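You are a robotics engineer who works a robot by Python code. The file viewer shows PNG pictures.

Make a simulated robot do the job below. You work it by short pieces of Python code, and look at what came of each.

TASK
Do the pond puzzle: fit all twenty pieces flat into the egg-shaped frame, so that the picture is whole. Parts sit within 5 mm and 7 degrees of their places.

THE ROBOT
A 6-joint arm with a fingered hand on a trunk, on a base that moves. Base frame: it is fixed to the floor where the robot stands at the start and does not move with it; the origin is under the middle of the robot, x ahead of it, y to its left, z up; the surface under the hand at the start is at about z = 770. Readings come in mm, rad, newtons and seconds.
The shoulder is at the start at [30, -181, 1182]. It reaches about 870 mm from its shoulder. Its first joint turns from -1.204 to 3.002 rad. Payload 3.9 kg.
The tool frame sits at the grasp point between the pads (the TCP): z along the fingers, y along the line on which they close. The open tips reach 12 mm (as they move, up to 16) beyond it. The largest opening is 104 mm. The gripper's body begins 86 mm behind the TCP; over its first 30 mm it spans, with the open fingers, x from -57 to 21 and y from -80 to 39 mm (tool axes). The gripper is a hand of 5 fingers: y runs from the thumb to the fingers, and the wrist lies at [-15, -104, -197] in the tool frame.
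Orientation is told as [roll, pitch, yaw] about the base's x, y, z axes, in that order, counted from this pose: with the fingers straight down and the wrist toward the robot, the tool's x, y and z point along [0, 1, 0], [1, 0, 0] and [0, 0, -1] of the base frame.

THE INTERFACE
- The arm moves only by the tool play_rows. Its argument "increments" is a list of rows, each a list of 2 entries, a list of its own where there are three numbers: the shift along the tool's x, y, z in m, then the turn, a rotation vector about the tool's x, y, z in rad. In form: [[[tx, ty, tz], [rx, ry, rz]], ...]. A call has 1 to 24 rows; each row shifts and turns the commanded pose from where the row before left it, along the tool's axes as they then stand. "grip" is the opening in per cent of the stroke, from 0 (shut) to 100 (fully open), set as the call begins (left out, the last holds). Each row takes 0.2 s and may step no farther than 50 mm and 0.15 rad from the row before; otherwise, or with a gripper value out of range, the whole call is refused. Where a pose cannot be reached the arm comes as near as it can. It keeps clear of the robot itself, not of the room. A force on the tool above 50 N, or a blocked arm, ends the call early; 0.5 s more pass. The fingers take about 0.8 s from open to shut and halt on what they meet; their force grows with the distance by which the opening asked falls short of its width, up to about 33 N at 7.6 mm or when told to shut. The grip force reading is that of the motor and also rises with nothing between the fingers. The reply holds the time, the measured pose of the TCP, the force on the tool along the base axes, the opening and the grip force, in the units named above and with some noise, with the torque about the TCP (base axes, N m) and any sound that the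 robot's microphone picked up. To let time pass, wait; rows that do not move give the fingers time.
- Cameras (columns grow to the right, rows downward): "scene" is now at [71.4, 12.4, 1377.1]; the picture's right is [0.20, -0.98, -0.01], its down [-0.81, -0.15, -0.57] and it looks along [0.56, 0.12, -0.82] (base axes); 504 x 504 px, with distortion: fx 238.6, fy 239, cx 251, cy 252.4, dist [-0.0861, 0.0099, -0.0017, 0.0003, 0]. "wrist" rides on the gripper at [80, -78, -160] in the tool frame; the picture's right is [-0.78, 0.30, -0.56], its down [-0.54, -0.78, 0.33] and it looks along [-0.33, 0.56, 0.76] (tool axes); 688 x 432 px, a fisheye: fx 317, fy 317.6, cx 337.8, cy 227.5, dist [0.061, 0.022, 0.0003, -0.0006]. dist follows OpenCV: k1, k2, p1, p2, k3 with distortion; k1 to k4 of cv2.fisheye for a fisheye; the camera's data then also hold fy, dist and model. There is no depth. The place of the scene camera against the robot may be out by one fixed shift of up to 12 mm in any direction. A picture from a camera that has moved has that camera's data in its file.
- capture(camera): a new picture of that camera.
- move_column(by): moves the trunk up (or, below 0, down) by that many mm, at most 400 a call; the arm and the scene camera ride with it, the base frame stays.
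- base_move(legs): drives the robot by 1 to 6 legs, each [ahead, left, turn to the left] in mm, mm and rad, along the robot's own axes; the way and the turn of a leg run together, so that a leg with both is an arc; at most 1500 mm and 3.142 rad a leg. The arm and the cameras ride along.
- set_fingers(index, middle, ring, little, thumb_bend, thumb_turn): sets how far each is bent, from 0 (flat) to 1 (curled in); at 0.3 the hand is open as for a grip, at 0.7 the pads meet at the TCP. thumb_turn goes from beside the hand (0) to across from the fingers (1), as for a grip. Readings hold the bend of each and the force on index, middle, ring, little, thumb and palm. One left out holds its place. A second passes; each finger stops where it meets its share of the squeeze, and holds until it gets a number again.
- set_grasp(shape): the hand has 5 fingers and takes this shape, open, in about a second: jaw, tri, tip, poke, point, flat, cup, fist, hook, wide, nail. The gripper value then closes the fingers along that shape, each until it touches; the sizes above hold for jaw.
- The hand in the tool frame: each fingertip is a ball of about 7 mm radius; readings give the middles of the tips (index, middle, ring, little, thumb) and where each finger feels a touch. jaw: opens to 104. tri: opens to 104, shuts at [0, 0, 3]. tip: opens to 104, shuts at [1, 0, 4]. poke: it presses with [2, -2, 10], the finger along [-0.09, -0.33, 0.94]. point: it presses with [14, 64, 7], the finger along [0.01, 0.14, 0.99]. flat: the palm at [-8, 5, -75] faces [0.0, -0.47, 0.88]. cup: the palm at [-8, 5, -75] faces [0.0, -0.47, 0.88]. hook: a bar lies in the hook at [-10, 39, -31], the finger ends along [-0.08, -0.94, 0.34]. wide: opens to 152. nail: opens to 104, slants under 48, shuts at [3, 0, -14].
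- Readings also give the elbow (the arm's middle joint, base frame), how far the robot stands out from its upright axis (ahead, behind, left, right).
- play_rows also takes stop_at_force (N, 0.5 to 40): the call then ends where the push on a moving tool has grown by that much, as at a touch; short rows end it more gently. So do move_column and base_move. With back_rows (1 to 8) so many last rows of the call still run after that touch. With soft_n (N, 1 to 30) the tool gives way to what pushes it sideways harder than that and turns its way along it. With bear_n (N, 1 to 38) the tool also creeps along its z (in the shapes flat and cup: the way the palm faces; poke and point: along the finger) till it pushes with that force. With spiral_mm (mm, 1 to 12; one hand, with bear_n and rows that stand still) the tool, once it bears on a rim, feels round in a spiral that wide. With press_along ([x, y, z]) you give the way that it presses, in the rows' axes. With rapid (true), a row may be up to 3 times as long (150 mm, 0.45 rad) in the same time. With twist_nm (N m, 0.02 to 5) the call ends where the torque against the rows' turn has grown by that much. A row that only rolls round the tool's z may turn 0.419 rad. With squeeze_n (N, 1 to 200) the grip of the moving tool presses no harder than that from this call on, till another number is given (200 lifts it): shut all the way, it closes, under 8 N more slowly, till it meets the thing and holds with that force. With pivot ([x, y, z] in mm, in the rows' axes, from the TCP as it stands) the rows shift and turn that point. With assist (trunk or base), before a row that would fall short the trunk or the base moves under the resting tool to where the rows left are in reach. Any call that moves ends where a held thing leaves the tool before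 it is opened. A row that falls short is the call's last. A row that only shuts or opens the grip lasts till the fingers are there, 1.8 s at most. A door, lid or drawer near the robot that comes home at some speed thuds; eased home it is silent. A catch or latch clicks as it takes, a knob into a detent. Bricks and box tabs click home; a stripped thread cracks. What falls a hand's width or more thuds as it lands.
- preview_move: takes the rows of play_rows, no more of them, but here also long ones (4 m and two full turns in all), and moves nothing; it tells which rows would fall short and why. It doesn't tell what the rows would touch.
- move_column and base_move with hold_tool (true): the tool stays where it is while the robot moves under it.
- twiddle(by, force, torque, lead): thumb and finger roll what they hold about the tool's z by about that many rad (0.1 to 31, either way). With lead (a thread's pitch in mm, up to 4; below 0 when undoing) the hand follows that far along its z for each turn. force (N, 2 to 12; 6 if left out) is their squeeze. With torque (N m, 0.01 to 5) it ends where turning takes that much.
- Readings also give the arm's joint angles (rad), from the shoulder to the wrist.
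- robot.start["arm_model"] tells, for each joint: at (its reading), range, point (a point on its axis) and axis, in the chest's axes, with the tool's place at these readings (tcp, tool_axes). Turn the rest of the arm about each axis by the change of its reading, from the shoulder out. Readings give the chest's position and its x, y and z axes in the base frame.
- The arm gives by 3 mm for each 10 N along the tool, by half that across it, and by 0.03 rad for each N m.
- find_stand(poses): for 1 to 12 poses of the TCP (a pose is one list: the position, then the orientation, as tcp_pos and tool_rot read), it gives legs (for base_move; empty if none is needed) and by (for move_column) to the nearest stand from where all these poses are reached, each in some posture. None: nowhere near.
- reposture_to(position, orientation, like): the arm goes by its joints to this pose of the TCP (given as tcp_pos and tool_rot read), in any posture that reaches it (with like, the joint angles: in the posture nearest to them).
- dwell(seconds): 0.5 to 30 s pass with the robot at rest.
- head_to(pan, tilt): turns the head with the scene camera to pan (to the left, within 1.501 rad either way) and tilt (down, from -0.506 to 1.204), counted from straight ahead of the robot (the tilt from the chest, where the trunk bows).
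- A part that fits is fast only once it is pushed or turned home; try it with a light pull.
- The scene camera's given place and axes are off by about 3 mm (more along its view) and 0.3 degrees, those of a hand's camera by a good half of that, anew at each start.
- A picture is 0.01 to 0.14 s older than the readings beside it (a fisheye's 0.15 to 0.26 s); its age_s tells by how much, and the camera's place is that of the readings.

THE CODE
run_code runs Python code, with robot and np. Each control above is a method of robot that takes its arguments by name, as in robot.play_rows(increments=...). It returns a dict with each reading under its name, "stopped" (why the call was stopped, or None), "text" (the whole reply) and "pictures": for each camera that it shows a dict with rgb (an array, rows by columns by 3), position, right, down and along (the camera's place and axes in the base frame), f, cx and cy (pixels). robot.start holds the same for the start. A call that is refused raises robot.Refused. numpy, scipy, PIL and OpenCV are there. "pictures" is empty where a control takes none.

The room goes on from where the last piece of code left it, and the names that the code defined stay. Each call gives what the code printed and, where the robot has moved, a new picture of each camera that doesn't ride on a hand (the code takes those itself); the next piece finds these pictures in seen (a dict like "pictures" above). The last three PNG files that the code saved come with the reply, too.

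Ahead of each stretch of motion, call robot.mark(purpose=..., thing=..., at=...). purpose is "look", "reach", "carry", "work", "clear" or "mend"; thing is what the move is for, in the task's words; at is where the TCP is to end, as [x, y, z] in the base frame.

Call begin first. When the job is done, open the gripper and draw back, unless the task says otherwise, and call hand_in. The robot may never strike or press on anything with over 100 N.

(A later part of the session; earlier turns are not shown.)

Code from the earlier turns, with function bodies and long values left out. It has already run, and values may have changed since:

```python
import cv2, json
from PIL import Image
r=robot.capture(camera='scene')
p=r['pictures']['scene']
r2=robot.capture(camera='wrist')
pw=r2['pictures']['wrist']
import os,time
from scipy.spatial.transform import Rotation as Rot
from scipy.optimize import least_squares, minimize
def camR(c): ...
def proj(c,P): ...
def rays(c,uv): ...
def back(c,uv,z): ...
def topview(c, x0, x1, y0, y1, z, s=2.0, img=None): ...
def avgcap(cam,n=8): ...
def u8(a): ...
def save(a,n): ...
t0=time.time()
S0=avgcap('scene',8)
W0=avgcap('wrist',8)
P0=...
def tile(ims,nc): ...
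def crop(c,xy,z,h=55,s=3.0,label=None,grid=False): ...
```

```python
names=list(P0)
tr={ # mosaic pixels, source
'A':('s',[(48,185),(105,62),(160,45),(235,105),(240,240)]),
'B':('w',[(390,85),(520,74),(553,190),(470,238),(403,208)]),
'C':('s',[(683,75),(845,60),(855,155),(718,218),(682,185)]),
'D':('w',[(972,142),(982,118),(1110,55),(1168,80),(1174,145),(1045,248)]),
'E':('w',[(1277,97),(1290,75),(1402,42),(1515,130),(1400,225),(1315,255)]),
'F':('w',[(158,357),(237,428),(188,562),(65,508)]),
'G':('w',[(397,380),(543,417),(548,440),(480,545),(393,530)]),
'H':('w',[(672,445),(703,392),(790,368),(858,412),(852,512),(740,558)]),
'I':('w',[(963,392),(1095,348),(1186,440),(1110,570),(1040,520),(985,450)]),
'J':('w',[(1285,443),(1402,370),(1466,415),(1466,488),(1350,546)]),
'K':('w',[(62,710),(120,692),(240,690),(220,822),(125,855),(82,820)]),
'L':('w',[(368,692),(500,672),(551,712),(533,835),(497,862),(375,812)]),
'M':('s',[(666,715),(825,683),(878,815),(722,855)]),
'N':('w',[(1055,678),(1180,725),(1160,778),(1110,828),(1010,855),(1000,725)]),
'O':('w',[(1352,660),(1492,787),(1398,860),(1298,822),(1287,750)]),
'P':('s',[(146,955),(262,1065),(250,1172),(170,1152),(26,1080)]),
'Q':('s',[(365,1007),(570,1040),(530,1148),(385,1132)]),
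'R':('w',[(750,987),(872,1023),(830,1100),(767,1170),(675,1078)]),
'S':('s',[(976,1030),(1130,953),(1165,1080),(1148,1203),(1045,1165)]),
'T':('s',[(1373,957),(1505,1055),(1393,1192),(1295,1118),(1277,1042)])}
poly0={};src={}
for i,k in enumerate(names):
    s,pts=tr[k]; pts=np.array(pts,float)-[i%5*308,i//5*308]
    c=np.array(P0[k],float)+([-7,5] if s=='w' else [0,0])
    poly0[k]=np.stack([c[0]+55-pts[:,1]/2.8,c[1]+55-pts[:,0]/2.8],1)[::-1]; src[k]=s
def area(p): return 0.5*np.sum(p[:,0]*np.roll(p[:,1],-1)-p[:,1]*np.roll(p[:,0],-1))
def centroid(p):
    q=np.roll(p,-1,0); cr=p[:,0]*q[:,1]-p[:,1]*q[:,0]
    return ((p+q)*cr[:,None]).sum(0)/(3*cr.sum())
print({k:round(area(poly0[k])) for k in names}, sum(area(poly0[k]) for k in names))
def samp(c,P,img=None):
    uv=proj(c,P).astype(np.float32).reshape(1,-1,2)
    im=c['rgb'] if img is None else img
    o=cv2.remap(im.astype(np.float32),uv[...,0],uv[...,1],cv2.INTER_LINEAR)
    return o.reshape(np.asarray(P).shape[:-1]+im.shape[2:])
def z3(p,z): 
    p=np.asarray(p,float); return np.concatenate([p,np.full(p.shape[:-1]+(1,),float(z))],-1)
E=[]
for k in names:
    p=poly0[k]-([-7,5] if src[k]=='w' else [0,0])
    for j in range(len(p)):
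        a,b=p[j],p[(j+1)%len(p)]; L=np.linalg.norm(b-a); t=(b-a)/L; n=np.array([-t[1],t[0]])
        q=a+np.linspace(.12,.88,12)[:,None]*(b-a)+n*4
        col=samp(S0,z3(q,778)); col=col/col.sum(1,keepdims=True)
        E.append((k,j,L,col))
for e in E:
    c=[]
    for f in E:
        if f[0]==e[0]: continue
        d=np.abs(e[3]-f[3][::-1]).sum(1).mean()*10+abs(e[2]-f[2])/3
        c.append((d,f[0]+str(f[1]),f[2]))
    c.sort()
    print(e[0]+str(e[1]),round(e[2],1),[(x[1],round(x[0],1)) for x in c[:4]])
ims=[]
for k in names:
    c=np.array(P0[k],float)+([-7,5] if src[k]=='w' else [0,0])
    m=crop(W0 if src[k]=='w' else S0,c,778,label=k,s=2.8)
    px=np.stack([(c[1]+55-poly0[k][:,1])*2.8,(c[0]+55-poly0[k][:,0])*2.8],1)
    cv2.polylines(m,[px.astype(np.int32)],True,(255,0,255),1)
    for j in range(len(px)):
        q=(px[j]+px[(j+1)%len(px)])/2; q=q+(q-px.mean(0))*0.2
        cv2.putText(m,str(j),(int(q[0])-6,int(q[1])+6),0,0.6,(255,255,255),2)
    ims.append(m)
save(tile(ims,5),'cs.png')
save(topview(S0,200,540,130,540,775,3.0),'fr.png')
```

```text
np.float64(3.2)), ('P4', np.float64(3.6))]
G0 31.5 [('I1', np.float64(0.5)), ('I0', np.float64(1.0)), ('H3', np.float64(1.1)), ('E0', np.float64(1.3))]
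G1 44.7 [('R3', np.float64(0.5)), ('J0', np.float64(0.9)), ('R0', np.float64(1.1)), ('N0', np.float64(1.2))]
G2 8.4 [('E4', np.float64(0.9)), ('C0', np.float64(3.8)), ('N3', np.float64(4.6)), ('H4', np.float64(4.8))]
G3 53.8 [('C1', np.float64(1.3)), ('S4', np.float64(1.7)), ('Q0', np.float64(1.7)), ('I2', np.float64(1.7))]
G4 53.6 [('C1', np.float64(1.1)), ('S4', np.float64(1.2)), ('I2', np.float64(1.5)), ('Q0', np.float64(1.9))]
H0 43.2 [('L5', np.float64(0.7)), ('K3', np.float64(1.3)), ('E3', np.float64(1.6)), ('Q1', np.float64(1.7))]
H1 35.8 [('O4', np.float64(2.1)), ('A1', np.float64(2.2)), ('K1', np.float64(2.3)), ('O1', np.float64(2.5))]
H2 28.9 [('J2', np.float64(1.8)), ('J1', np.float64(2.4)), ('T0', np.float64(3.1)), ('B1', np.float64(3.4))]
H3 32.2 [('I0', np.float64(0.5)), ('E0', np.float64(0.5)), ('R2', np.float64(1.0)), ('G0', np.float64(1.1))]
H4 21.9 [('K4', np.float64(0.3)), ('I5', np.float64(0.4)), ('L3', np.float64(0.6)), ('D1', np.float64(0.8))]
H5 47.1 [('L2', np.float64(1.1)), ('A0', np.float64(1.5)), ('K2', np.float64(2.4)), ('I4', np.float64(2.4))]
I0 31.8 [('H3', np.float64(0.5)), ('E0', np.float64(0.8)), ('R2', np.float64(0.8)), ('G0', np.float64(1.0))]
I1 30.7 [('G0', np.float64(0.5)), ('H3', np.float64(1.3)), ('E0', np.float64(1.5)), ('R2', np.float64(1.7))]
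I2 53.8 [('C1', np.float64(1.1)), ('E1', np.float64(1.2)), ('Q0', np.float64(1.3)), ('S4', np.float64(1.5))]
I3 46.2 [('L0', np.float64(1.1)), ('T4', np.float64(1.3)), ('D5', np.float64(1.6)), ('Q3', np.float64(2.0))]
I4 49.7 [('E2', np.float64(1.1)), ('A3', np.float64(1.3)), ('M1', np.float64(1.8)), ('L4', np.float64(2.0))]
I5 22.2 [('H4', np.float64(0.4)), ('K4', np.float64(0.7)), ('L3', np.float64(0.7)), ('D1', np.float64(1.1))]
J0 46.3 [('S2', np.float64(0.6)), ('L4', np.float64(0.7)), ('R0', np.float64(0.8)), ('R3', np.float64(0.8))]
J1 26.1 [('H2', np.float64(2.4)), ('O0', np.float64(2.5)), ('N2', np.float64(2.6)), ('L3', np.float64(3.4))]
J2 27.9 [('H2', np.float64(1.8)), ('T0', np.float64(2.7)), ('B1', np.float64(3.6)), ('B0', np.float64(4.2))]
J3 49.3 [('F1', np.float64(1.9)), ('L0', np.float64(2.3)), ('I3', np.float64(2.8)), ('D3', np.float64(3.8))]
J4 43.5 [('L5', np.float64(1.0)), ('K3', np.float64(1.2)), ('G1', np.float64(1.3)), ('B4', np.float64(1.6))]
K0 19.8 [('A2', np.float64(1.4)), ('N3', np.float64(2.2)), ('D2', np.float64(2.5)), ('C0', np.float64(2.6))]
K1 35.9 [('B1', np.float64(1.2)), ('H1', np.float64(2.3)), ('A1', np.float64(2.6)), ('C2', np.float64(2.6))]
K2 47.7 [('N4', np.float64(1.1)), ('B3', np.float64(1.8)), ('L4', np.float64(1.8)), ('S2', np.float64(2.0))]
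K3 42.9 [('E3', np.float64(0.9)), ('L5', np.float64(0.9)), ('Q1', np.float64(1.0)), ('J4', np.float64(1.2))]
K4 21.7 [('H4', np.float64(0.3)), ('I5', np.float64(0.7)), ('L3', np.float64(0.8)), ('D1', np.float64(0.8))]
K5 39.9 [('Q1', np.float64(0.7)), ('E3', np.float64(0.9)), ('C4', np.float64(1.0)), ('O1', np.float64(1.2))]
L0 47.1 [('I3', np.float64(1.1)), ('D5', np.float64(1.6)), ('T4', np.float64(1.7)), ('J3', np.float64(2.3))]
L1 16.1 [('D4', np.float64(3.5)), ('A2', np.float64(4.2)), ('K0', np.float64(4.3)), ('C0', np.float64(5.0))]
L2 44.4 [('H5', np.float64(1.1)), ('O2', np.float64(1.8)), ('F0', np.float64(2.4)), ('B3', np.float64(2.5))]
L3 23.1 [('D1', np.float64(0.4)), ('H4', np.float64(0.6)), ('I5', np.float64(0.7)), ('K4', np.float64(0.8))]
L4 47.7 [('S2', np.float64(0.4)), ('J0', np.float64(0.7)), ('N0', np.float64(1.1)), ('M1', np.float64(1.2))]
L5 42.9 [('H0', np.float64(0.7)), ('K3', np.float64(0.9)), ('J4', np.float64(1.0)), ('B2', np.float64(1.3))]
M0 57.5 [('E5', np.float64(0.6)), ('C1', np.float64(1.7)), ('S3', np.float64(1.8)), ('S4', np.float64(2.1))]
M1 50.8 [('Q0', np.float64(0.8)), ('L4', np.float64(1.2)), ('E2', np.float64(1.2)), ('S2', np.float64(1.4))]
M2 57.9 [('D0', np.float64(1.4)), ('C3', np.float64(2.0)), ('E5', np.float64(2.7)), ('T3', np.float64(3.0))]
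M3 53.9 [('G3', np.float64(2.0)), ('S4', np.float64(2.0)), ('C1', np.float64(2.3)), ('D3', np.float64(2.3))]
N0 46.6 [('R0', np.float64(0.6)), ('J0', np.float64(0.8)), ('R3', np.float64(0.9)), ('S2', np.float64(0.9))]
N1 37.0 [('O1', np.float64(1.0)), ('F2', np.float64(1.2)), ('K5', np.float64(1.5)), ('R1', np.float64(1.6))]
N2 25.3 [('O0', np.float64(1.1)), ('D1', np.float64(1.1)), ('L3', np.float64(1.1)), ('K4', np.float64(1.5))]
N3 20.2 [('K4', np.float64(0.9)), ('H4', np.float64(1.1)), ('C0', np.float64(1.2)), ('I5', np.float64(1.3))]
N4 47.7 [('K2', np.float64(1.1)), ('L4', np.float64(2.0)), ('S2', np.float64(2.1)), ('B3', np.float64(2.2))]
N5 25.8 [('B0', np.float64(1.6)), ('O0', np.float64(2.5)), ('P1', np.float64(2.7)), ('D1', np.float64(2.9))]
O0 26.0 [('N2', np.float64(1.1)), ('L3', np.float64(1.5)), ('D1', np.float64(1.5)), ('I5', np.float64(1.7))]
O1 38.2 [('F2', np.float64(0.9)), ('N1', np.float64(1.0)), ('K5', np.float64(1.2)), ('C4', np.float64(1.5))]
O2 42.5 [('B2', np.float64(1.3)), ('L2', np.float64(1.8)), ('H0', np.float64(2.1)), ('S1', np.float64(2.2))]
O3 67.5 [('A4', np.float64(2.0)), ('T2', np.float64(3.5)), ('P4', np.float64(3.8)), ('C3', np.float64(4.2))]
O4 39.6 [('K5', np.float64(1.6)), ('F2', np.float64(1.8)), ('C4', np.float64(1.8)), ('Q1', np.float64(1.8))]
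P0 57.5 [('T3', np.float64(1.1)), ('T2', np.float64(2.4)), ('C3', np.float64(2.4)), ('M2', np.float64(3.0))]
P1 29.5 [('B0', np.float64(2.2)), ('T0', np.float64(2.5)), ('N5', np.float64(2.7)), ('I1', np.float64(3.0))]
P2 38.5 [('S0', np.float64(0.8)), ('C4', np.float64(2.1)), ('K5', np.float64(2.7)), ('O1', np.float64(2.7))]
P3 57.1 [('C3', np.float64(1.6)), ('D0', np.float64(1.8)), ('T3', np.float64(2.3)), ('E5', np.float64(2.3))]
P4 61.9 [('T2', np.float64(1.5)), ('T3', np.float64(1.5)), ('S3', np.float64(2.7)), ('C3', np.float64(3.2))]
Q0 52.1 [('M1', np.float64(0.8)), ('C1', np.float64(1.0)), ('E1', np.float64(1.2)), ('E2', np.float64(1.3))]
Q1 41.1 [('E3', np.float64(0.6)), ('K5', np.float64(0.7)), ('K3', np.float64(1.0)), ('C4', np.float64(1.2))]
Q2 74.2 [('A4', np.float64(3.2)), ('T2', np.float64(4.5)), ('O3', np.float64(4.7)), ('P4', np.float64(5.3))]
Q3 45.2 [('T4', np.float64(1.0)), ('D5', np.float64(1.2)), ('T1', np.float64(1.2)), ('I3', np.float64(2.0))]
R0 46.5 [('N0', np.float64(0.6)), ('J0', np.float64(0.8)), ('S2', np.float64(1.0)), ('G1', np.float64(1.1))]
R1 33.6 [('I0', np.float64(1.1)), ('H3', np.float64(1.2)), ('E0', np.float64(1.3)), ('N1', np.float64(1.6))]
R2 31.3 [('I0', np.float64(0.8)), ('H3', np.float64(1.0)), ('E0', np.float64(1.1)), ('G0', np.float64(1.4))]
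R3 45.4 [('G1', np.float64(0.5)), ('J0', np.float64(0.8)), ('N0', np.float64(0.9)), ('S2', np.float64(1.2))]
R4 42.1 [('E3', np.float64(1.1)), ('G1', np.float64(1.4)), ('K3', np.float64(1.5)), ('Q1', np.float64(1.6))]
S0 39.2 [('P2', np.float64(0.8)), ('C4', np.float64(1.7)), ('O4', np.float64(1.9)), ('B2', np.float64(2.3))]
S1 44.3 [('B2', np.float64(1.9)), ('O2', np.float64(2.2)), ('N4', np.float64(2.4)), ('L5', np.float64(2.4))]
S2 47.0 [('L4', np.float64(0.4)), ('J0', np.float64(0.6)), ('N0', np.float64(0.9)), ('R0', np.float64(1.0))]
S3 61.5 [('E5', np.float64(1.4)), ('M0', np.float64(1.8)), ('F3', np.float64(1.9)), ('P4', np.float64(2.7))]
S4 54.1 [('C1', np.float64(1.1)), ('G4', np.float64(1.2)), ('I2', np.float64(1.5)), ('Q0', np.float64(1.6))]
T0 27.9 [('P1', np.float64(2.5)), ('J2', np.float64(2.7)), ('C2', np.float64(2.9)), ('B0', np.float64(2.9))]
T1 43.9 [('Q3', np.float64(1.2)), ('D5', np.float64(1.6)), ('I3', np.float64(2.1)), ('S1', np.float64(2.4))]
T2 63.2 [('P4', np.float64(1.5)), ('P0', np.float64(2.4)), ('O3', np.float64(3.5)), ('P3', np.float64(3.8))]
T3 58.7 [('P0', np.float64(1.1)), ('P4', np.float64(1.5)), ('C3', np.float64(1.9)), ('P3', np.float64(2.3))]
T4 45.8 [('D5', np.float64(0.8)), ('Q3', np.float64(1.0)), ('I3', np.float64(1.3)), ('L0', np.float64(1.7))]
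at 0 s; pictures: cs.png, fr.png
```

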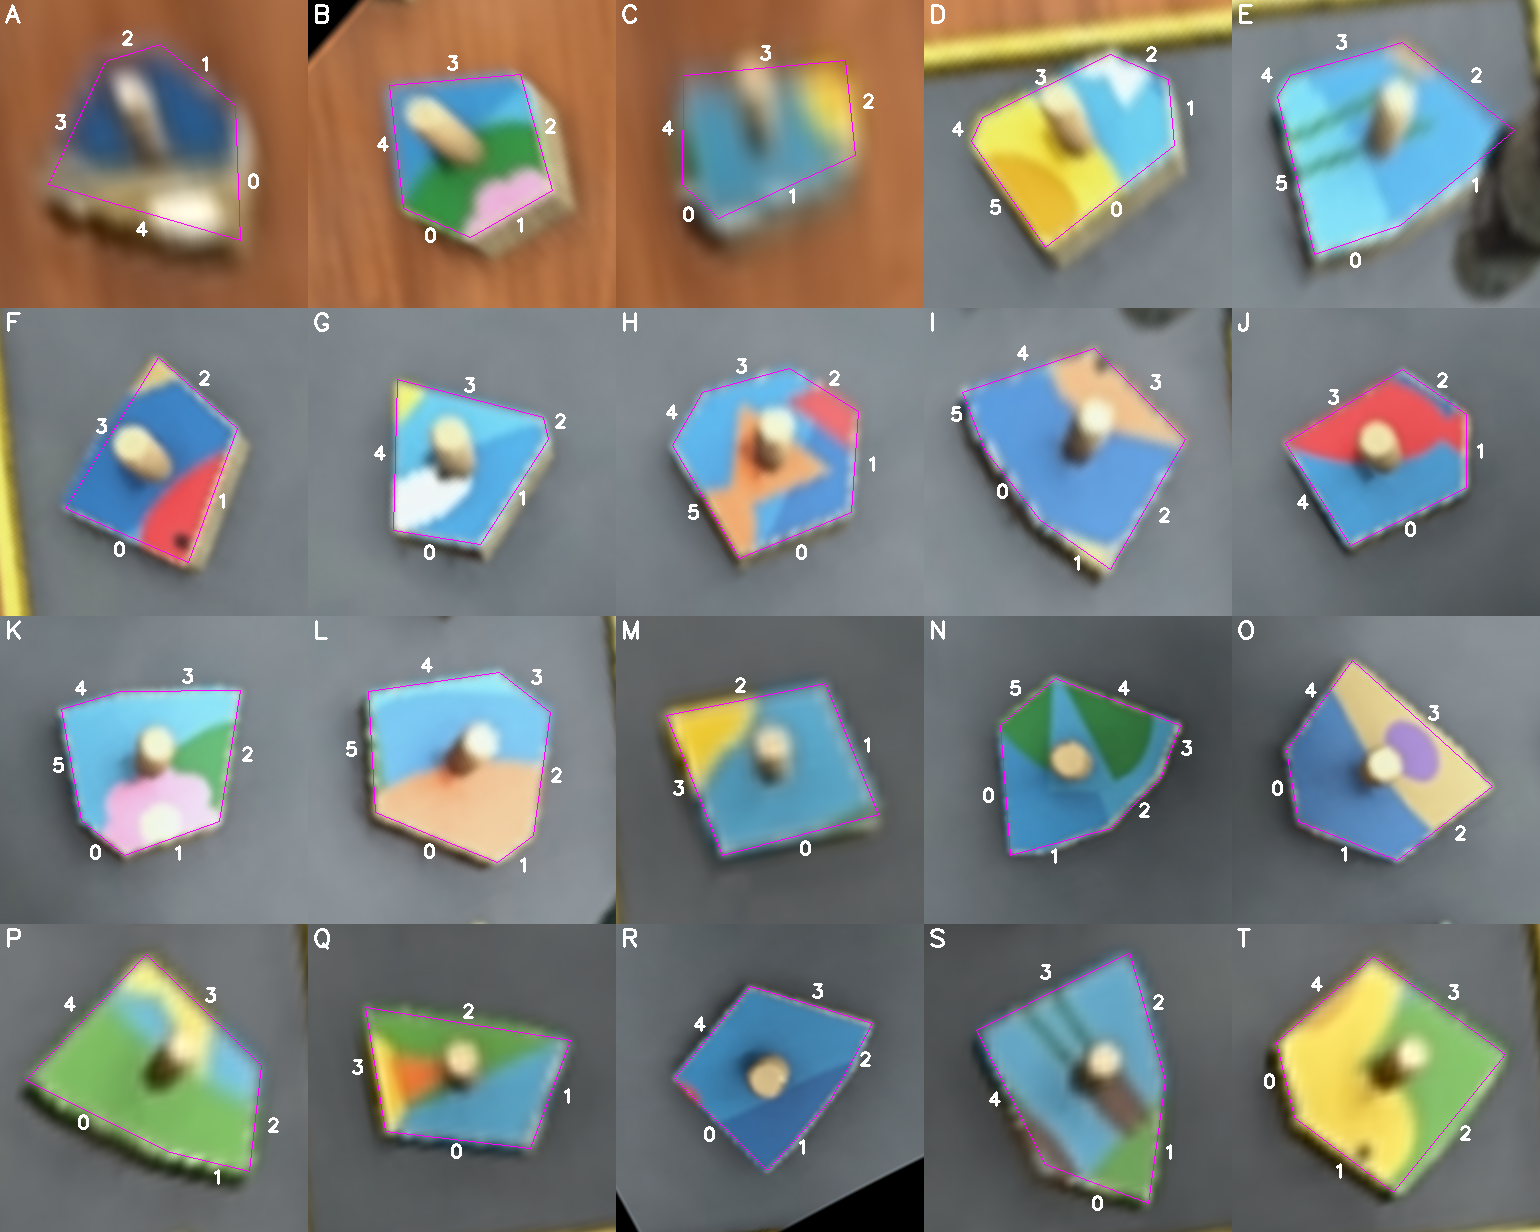

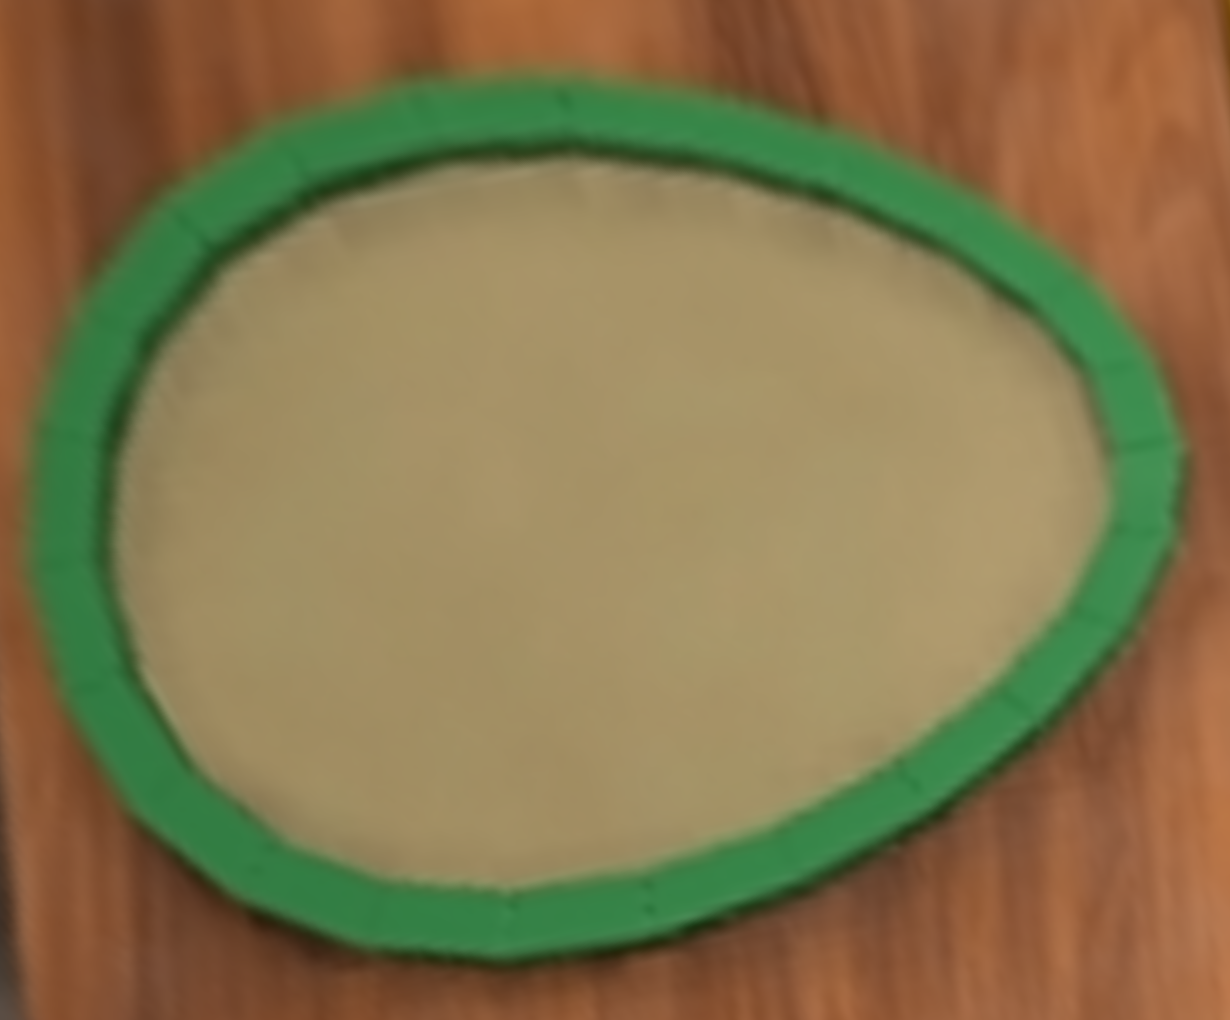

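```python
def R2(a): return np.array([[np.cos(a),-np.sin(a)],[np.sin(a),np.cos(a)]])
cen0={k:centroid(poly0[k]) for k in names}
loc0={k:poly0[k]-cen0[k] for k in names}
def edge(p,j): return p[j],p[(j+1)%len(p)]
def assemble(M,root,gap=1.5):
    pose={root:np.zeros(3)}
    ch=True
    while ch:
        ch=False
        for m in M:
            a,b=m.split('-')
            for u,v in((a,b),(b,a)):
                if u[0] in pose and v[0] not in pose:
                    pu=loc0[u[0]]@R2(pose[u[0]][2]).T+pose[u[0]][:2]
                    a0,a1=edge(pu,int(u[1])); b0,b1=edge(loc0[v[0]],int(v[1]))
                    th=np.arctan2(*(a0-a1)[::-1])-np.arctan2(*(b1-b0)[::-1])
                    pose[v[0]]=np.r_[(a0+a1)/2-R2(th)@((b0+b1)/2),th]; ch=True
    ks=list(pose)
    def res(x):
        ps={k:loc0[k]@R2(x[3*i+2]).T+x[3*i:3*i+2] for i,k in enumerate(ks)}
        r=list(x[:3]*[1,1,50])
        for m in M:
            u,v=m.split('-')
            if u[0] not in ps: continue
            a0,a1=edge(ps[u[0]],int(u[1])); b0,b1=edge(ps[v[0]],int(v[1]))
            t=(a1-a0)/np.linalg.norm(a1-a0); n=np.array([t[1],-t[0]])
            r+=[(b1-a0)@n-gap,(b0-a1)@n-gap,.4*(b1-a0)@t,.4*(b0-a1)@t]
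        return np.array(r)
    s=least_squares(res,np.concatenate([pose[k] for k in ks]))
    return {k:s.x[3*i:3*i+3] for i,k in enumerate(ks)},s.fun
def render(pose,s=3.0,rot=0,size=(1200,1400),cen=None):
    o=np.full(size+(3,),60,np.uint8)
    if cen is None: cen=np.mean([pose[k][:2] for k in pose],0)
    rr,cc=np.mgrid[:size[0],:size[1]]
    XY=np.stack([-(rr-size[0]/2)/s,-(cc-size[1]/2)/s],-1)@R2(rot).T+cen
    for k in pose:
        pw_=loc0[k]@R2(pose[k][2]).T+pose[k][:2]
        q=(pw_-cen)@R2(rot); px=np.stack([size[1]/2-q[:,1]*s,size[0]/2-q[:,0]*s],1)
        m=np.zeros(size,np.uint8); cv2.fillPoly(m,[px.astype(np.int32)],1); m=m>0
        l=(XY[m]-pose[k][:2])@R2(pose[k][2])+cen0[k]
        c=W0 if src[k]=='w' else S0
        col=np.concatenate([samp(c,z3(l[i:i+30000],778)) for i in range(0,len(l),30000)])
        o[m]=u8(col)
        cv2.putText(o,k,tuple(px.mean(0).astype(int)),0,1,(0,0,0),2)
        for j in range(len(px)):
            q=(px[j]+px[(j+1)%len(px)])/2; q=q-(q-px.mean(0))*0.15
            cv2.putText(o,str(j),(int(q[0])-6,int(q[1])+6),0,0.5,(255,0,255),2)
    return o
M=['I3-L0','L2-H5','H2-J1','J3-F1','K1-B1','K2-N4','N5-B0','T4-D5','T1-Q3','T3-P4','D3-G4','E2-I4','S3-E5','L5-E3','J4-R0','J2-O0','N0-R3','E4-G2']
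M=['I3-L0','L2-H5','H2-J1','J3-F1','K1-B1','K2-N4','N5-B0','T4-D5','T1-Q3','T3-P4','E2-I4','S3-E5','L5-E3','J4-R0','N0-R3']
pose,f=assemble(M,'L'); print(list(pose),np.abs(f).max())
save(render(pose),'a1.png')
pose,f=assemble(M,'T'); save(render(pose,size=(600,700)),'a2.png')
```

```text
['L', 'I', 'H', 'J', 'F', 'E', 'S', 'R', 'N', 'K', 'B'] 0.6908464151726244
at 0 s; pictures: a1.png, a2.png
```

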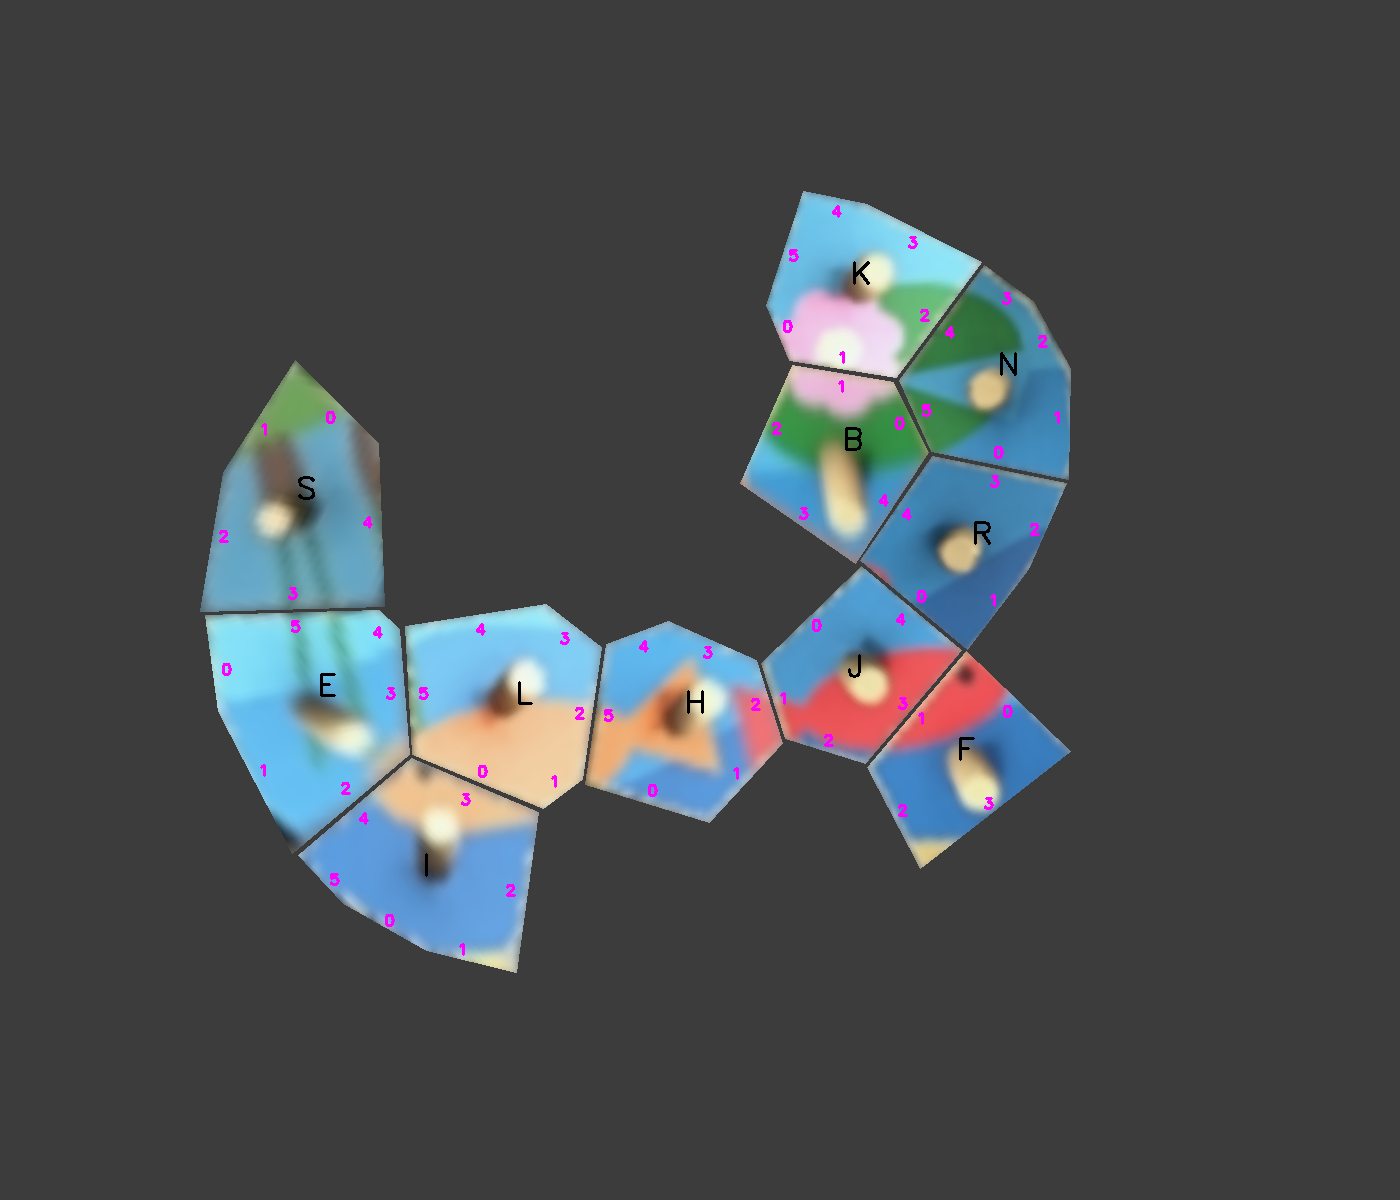

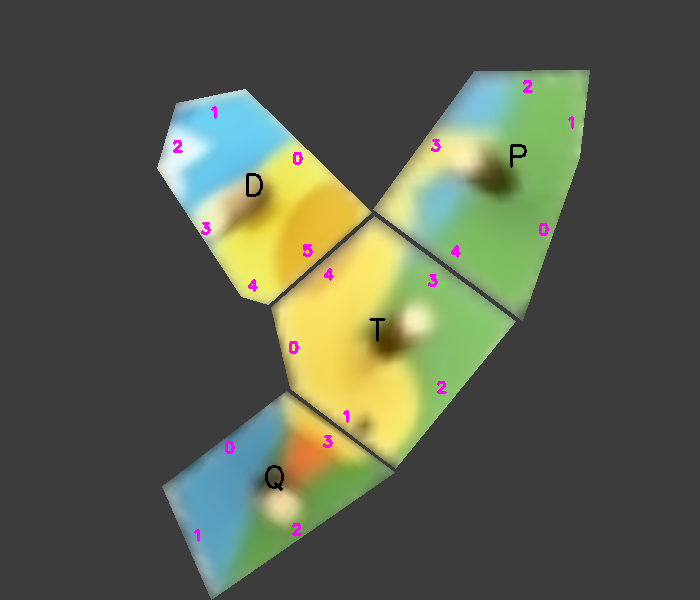

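```python
M=['I3-L0','L2-H5','H2-J1','J3-F1','K1-B1','K2-N4','N5-B0','T4-D5','T1-Q3','T3-P4','E2-I4','S3-E5','L5-E3','J4-R0','N0-R3','B4-R4','M3-P3','M2-D0','P2-S0','M0-S4','M1-L4','D1-L3','D2-H4','G4-D3','G0-H3','G1-J0','Q1-K5','O0-J2','O1-F2','O4-H1','A3-I2']
M=[m for m in M if m not in('O1-F2','O4-H1','A3-I2')]
pose,f=assemble(M,'L'); print(list(pose),np.abs(f).max())
print([(m,np.round(f[3+4*i:7+4*i],1)) for i,m in enumerate(M) if np.abs(f[3+4*i:7+4*i]).max()>1])
save(render(pose),'a1.png')
```

```text
['L', 'I', 'H', 'J', 'F', 'E', 'S', 'R', 'N', 'B', 'P', 'M', 'D', 'G', 'O', 'K', 'T', 'Q'] 4.592762141153113
[('L2-H5', array([-1.5,  0.2, -0.8,  0.2])), ('H2-J1', array([-2.3,  1.3,  1.2, -0. ])), ('K1-B1', array([-1.9,  0.6, -0.8, -1.5])), ('K2-N4', array([-1.8,  0.3, -1. , -1. ])), ('T4-D5', array([-0.3,  3.3,  0.8,  0.8])), ('T1-Q3', array([-0.8, -0.9,  2.8,  3.4])), ('T3-P4', array([-1.2, -0.4, -1.3, -0.1])), ('S3-E5', array([-0.3, -0.8, -0.1, -1.4])), ('L5-E3', array([ 0.2, -0.9,  1.1,  0.6])), ('J4-R0', array([-2.1,  2.2, -4.3, -3.2])), ('N0-R3', array([-0. , -0.2, -0.8, -1.2])), ('B4-R4', array([-1. , -1.1,  0.5, -0.4])), ('M3-P3', array([ 0.1, -0.1, -0.2,  1.1])), ('M2-D0', array([ 0.2,  1.6, -0.2,  0.2])), ('M0-S4', array([ 1.4,  0.3,  0.2, -1.1])), ('M1-L4', array([ 0.3,  0. ,  1.1, -0.2])), ('D2-H4', array([-0.9,  1.5, -0.4, -0.7])), ('G4-D3', array([ 3.3,  0.4,  0.3, -0.8])), ('G1-J0', array([-0.1,  3.9,  0.8,  1.4])), ('Q1-K5', array([-4.6,  1.9,  2. ,  1.3]))]
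at 0 s; pictures: a1.png
```

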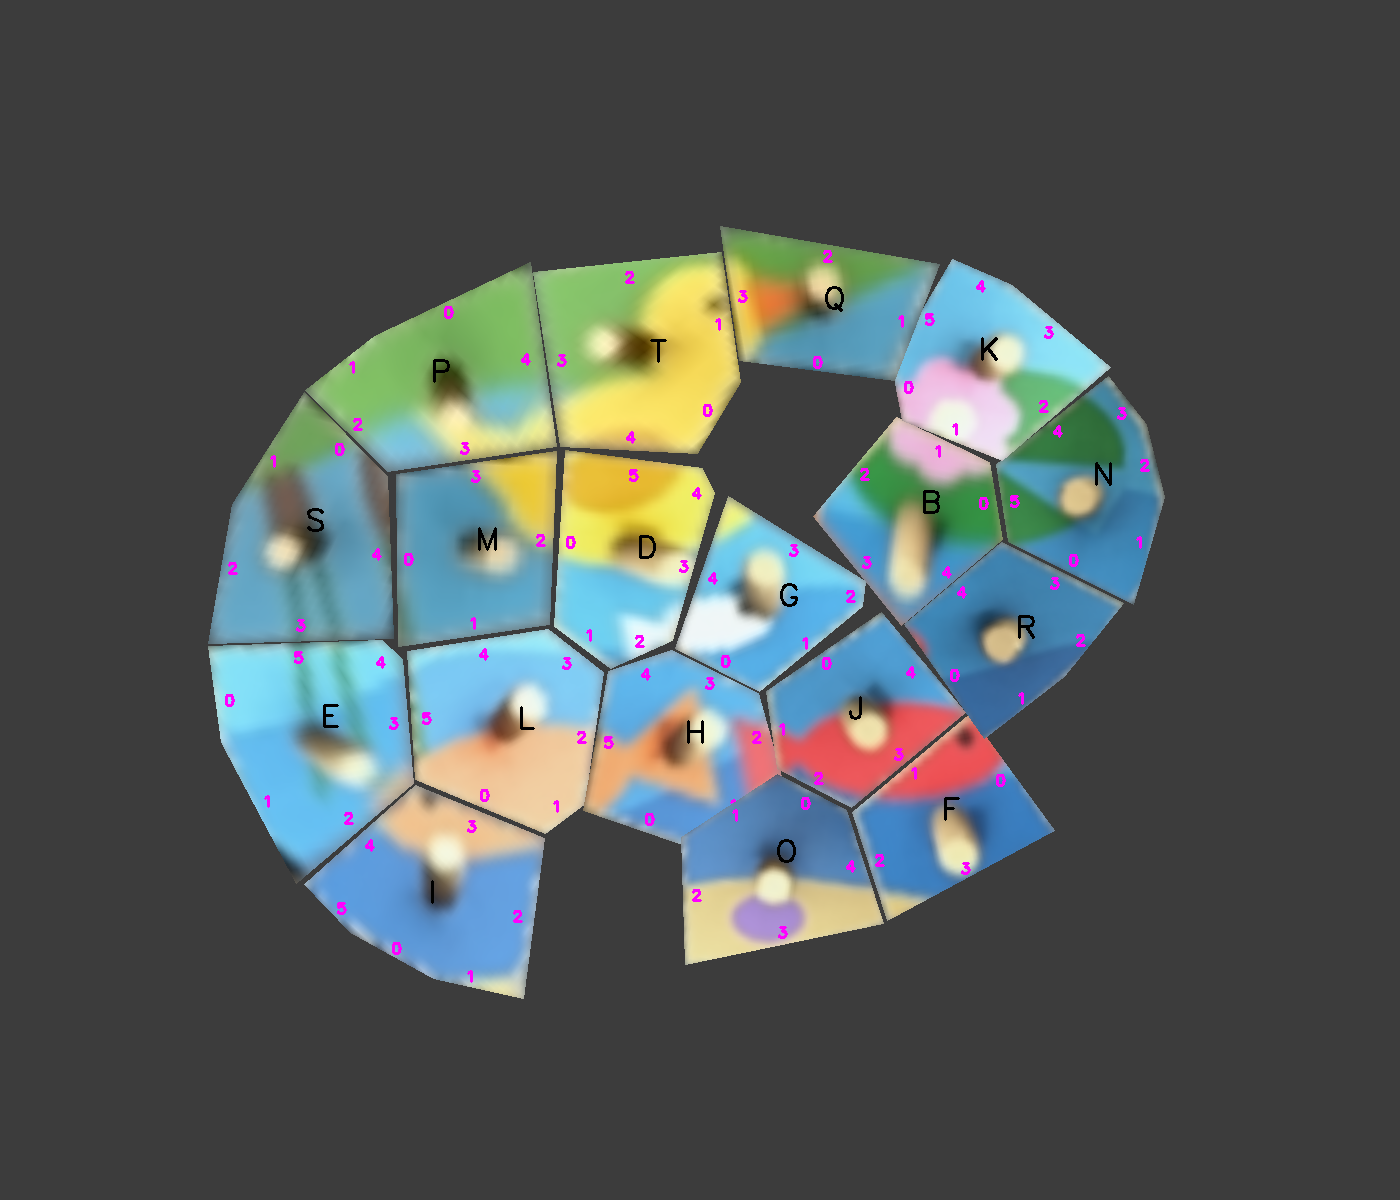

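```python
M=['I3-L0','L2-H5','H2-J1','J3-F1','K1-B1','K2-N4','N5-B0','T4-D5','T1-Q3','T3-P4','E2-I4','S3-E5','L5-E3','F0-R0','J4-B3','N0-R3','B4-R4','M3-P3','M2-D0','P2-S0','M0-S4','M1-L4','D1-L3','D2-H4','G4-D3','G0-H3','G1-J0','Q1-K5','O0-J2','O4-F2','O1-H1','A3-I2','A1-H0','A0-O2','C1-Q0','C3-G3','C4-B2','C2-T0']
pose,f=assemble(M,'L'); print(list(pose),np.abs(f).max())
print([(m,np.round(f[3+4*i:7+4*i],1)) for i,m in enumerate(M) if np.abs(f[3+4*i:7+4*i]).max()>1])
save(render(pose),'a1.png')
print(sum(area(poly0[k]) for k in names))
```

```text
['L', 'I', 'H', 'J', 'F', 'E', 'S', 'R', 'B', 'N', 'P', 'M', 'D', 'G', 'O', 'A', 'C', 'T', 'K', 'Q'] 2.256485379327362
[('T1-Q3', array([ 0. , -0.4,  0.7,  1.2])), ('T3-P4', array([-0. ,  0.1, -1.3,  0. ])), ('S3-E5', array([ 0.3, -0.8,  0.2, -1.2])), ('F0-R0', array([-1. ,  0.4,  0.3, -0.3])), ('J4-B3', array([-0.1,  1.5, -0.1,  1.1])), ('M0-S4', array([ 0.6, -0. ,  0.1, -1.3])), ('M1-L4', array([ 0.5, -0.3,  1.3,  0. ])), ('D2-H4', array([-1.3,  0.8,  0.1, -0.2])), ('Q1-K5', array([-1. , -0. ,  0.3, -0.1])), ('O0-J2', array([ 0. ,  1.4, -0.4,  0.3])), ('O4-F2', array([-1.3,  0.6,  0.2, -0.5])), ('A3-I2', array([ 0.3,  0.2, -1.1,  1. ])), ('A1-H0', array([ 1.1, -1.7, -1.7,  1.8])), ('A0-O2', array([-1.3,  2.1,  1.3, -1. ])), ('C3-G3', array([-0.1, -0.5,  1.6, -0.1])), ('C4-B2', array([ 1.9, -0.5, -1.6, -0.1])), ('C2-T0', array([-0.6,  2.3,  0.5, -2.1]))]
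59808.48214285716
at 0 s; pictures: a1.png
```

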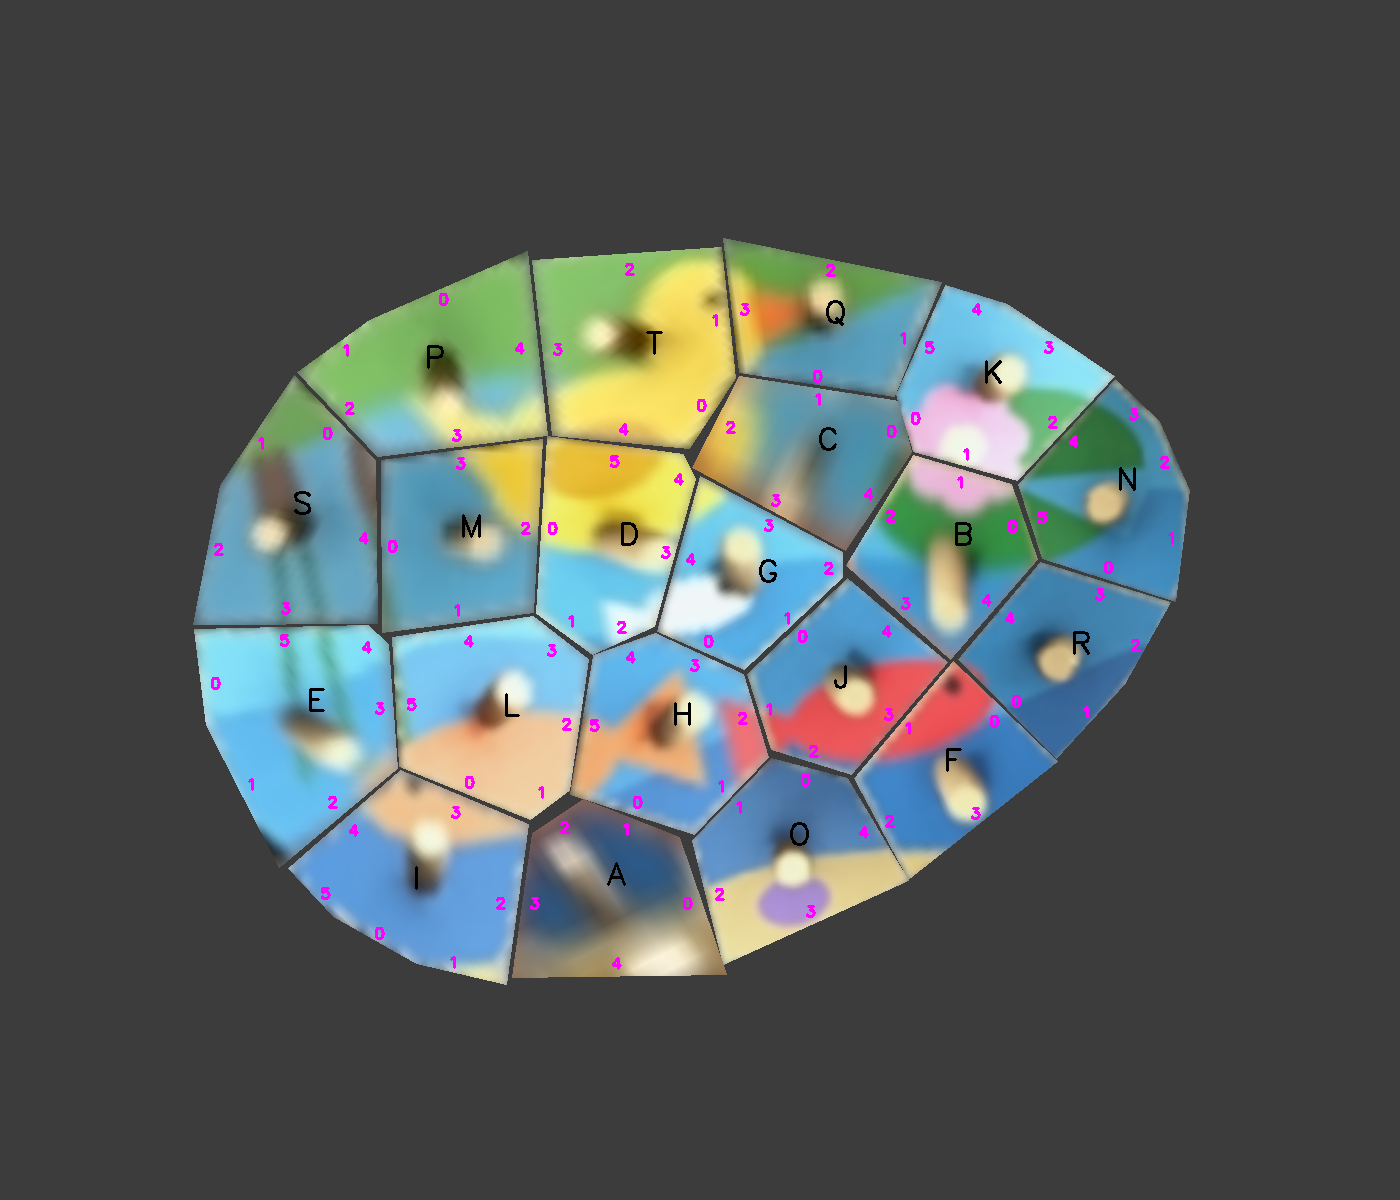

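```python
fv=np.array([(570,145),(435,158),(305,190),(212,250),(140,345),(105,440),(100,565),(130,675),(190,770),(275,850),(385,890),(510,892),(648,880),(775,838),(895,765),(1005,690),(1075,610),(1112,530),(1115,448),(1090,372),(1040,305),(945,250),(825,190),(700,155)],float)
fv=np.stack([540-fv[:,1]/3,540-fv[:,0]/3],1)
def egg(a,b,k,n=24,ph=0):
    t=(np.arange(n)+ph)*2*np.pi/n
    return np.stack([a*np.cos(t),b*np.sin(t)*(1-k*np.cos(t))],1)
for ph in(0,.5):
  for sh in (17,18):
    f_=np.roll(fv,-sh,0)
    s=least_squares(lambda x:(egg(*x[:3],ph=ph)@R2(x[5]).T+x[3:5]-f_).ravel(),[168,122,.2,367,337,-1.5])
    print(ph,sh,s.x,np.sqrt(np.mean(s.fun**2)))
am=robot.start['arm_model']
AT=np.array(am['at']);PT=np.array(am['point']);AX=np.array(am['axis']);RG=np.array(am['range'])
TA=np.array(am['tool_axes']).T; U,_,V=np.linalg.svd(TA); TA=U@V
JI=[0,1,3,4,5,6]
AX[JI]/=np.linalg.norm(AX[JI],axis=1,keepdims=True)
def rodr(a,t):
    K=np.array([[0,-a[2],a[1]],[a[2],0,-a[0]],[-a[1],a[0],0]]); return np.eye(3)+np.sin(t)*K+(1-np.cos(t))*K@K
def fk(q):
    R=np.eye(3);p=np.zeros(3);pts=[];axs=[]
    for i,j in enumerate(JI):
        pts.append(R@PT[j]+p); axs.append(R@AX[j])
        Rj=rodr(AX[j],q[i]-AT[j]); p=p+R@(PT[j]-Rj@PT[j]); R=R@Rj
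    return R@np.array(am['tcp'])+p,R@TA,np.array(pts),np.array(axs)
R0=np.array([[0,1,0],[1,0,0],[0,0,-1.]]).T
def Rtool(rpy): return Rot.from_euler('xyz',rpy).as_matrix()@R0
def chest(r): 
    C=np.array(r['chest axes']).T; U,_,V=np.linalg.svd(C); return np.array(r['chest position']),U@V
LO=RG[JI,0];HI=RG[JI,1]
def ik(p,R,q0,ch,it=40,clip=True):
    pc=ch[1].T@(np.asarray(p)-ch[0]);Rc=ch[1].T@R;q=np.array(q0,float)
    for i in range(it):
        t,Rt,pts,axs=fk(q)
        e=np.r_[(pc-t)/300,cv2.Rodrigues(Rc@Rt.T)[0].ravel()]
        if np.abs(e).max()<1e-4: break
        J=np.vstack([np.cross(axs,t-pts).T/300,axs.T])
        dq=J.T@np.linalg.solve(J@J.T+1e-4*np.eye(6),e); m=np.abs(dq).max()
        q=q+dq*min(1,.4/m)
        if clip:q=np.clip(q,LO,HI)
    return q,np.abs(e).max()
ch=chest(robot.start); q0=AT[JI]
t,Rt,pts,axs=fk(q0); print(ch[0]+ch[1]@t, ch[0]+pts@ch[1].T)
print('wrist in tool',Rt.T@(pts[4]-t),Rt.T@(pts[5]-t),Rt.T@axs[5])
print(np.linalg.norm(np.diff(pts,axis=0),axis=1))
# approx targets
allp=np.concatenate([loc0[k]@R2(pose[k][2]).T+pose[k][:2] for k in names])
hull=cv2.convexHull(allp.astype(np.float32))[:,0]
def sd(poly,P):
    poly=poly if area(poly)>0 else poly[::-1]
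    t=np.roll(poly,-1,0)-poly; t/=np.linalg.norm(t,axis=1,keepdims=True); n=np.stack([t[:,1],-t[:,0]],1)
    return ((P[:,None]-poly[None])*n[None]).sum(-1).max(1)
s=least_squares(lambda x:sd(fv,(hull-hull.mean(0))@R2(x[2]).T+x[:2])-x[3],[367,337,0,0]); print(s.x)
tg0={k:np.r_[R2(s.x[2])@(pose[k][:2]-hull.mean(0))+s.x[:2],(pose[k][2]+s.x[2]+np.pi)%(2*np.pi)-np.pi] for k in names}
for k in names: print(k,cen0[k].round(),tg0[k][:2].round(),round(np.degrees(tg0[k][2])))
save(cv2.resize(S0['rgb'][280:504,20:504],None,fx=3,fy=3,interpolation=cv2.INTER_CUBIC)*1.4,'s0.png')
```

```text
0 17 [168.723 126.348   0.154 370.514 337.472  -1.709] 9.330030680369735
0 18 [171.825 123.268   0.197 370.514 337.472  -1.46 ] 1.474076323310693
0.5 17 [164.962 130.101   0.112 370.514 337.472  -1.838] 13.063030880214368
0.5 18 [171.045 124.041   0.184 370.514 337.472  -1.583] 5.033417829084674
[ 468.904 -198.059  979.851] [[  30.157 -111.384 1180.742]
 [  30.166 -181.084 1180.757]
 [ 211.215 -330.564  945.625]
 [ 283.435 -319.552 1016.028]
 [ 370.91  -211.889 1180.528]
 [ 402.635 -212.07  1135.533]]
wrist in tool [ -14.996 -104.468 -197.299] [ -14.994  -71.323 -153.34 ] [-0.     0.602  0.799]
[ 69.7   332.281 101.458 215.181  55.054]
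[373.77  344.089  -0.126  -1.985]
A [763. 289.] [272. 377.] 10
B [659. 235.] [374. 252.] 126
C [878. 125.] [412. 294.] 139
D [709.  40.] [392. 363.] -139
E [ 723. -247.] [344. 473.] -109
F [547.  70.] [302. 260.] 153
G [598. -41.] [374. 320.] -21
H [ 610. -150.] [325. 352.] -48
I [ 623. -260.] [288. 438.] 15
J [498. -52.] [335. 292.] -170
K [ 511. -162.] [426. 230.] -42
L [ 523. -271.] [340. 409.] -7
M [394.  41.] [399. 412.] -111
N [398. -65.] [385. 195.] 60
O [ 411. -173.] [279. 316.] -121
P [ 430. -289.] [456. 411.] -137
Q [293.  30.] [456. 282.] -10
R [299. -76.] [336. 217.] -8
S [ 318. -190.] [410. 466.] 146
T [ 330. -299.] [455. 346.] 126
at 0 s; pictures: s0.png
```

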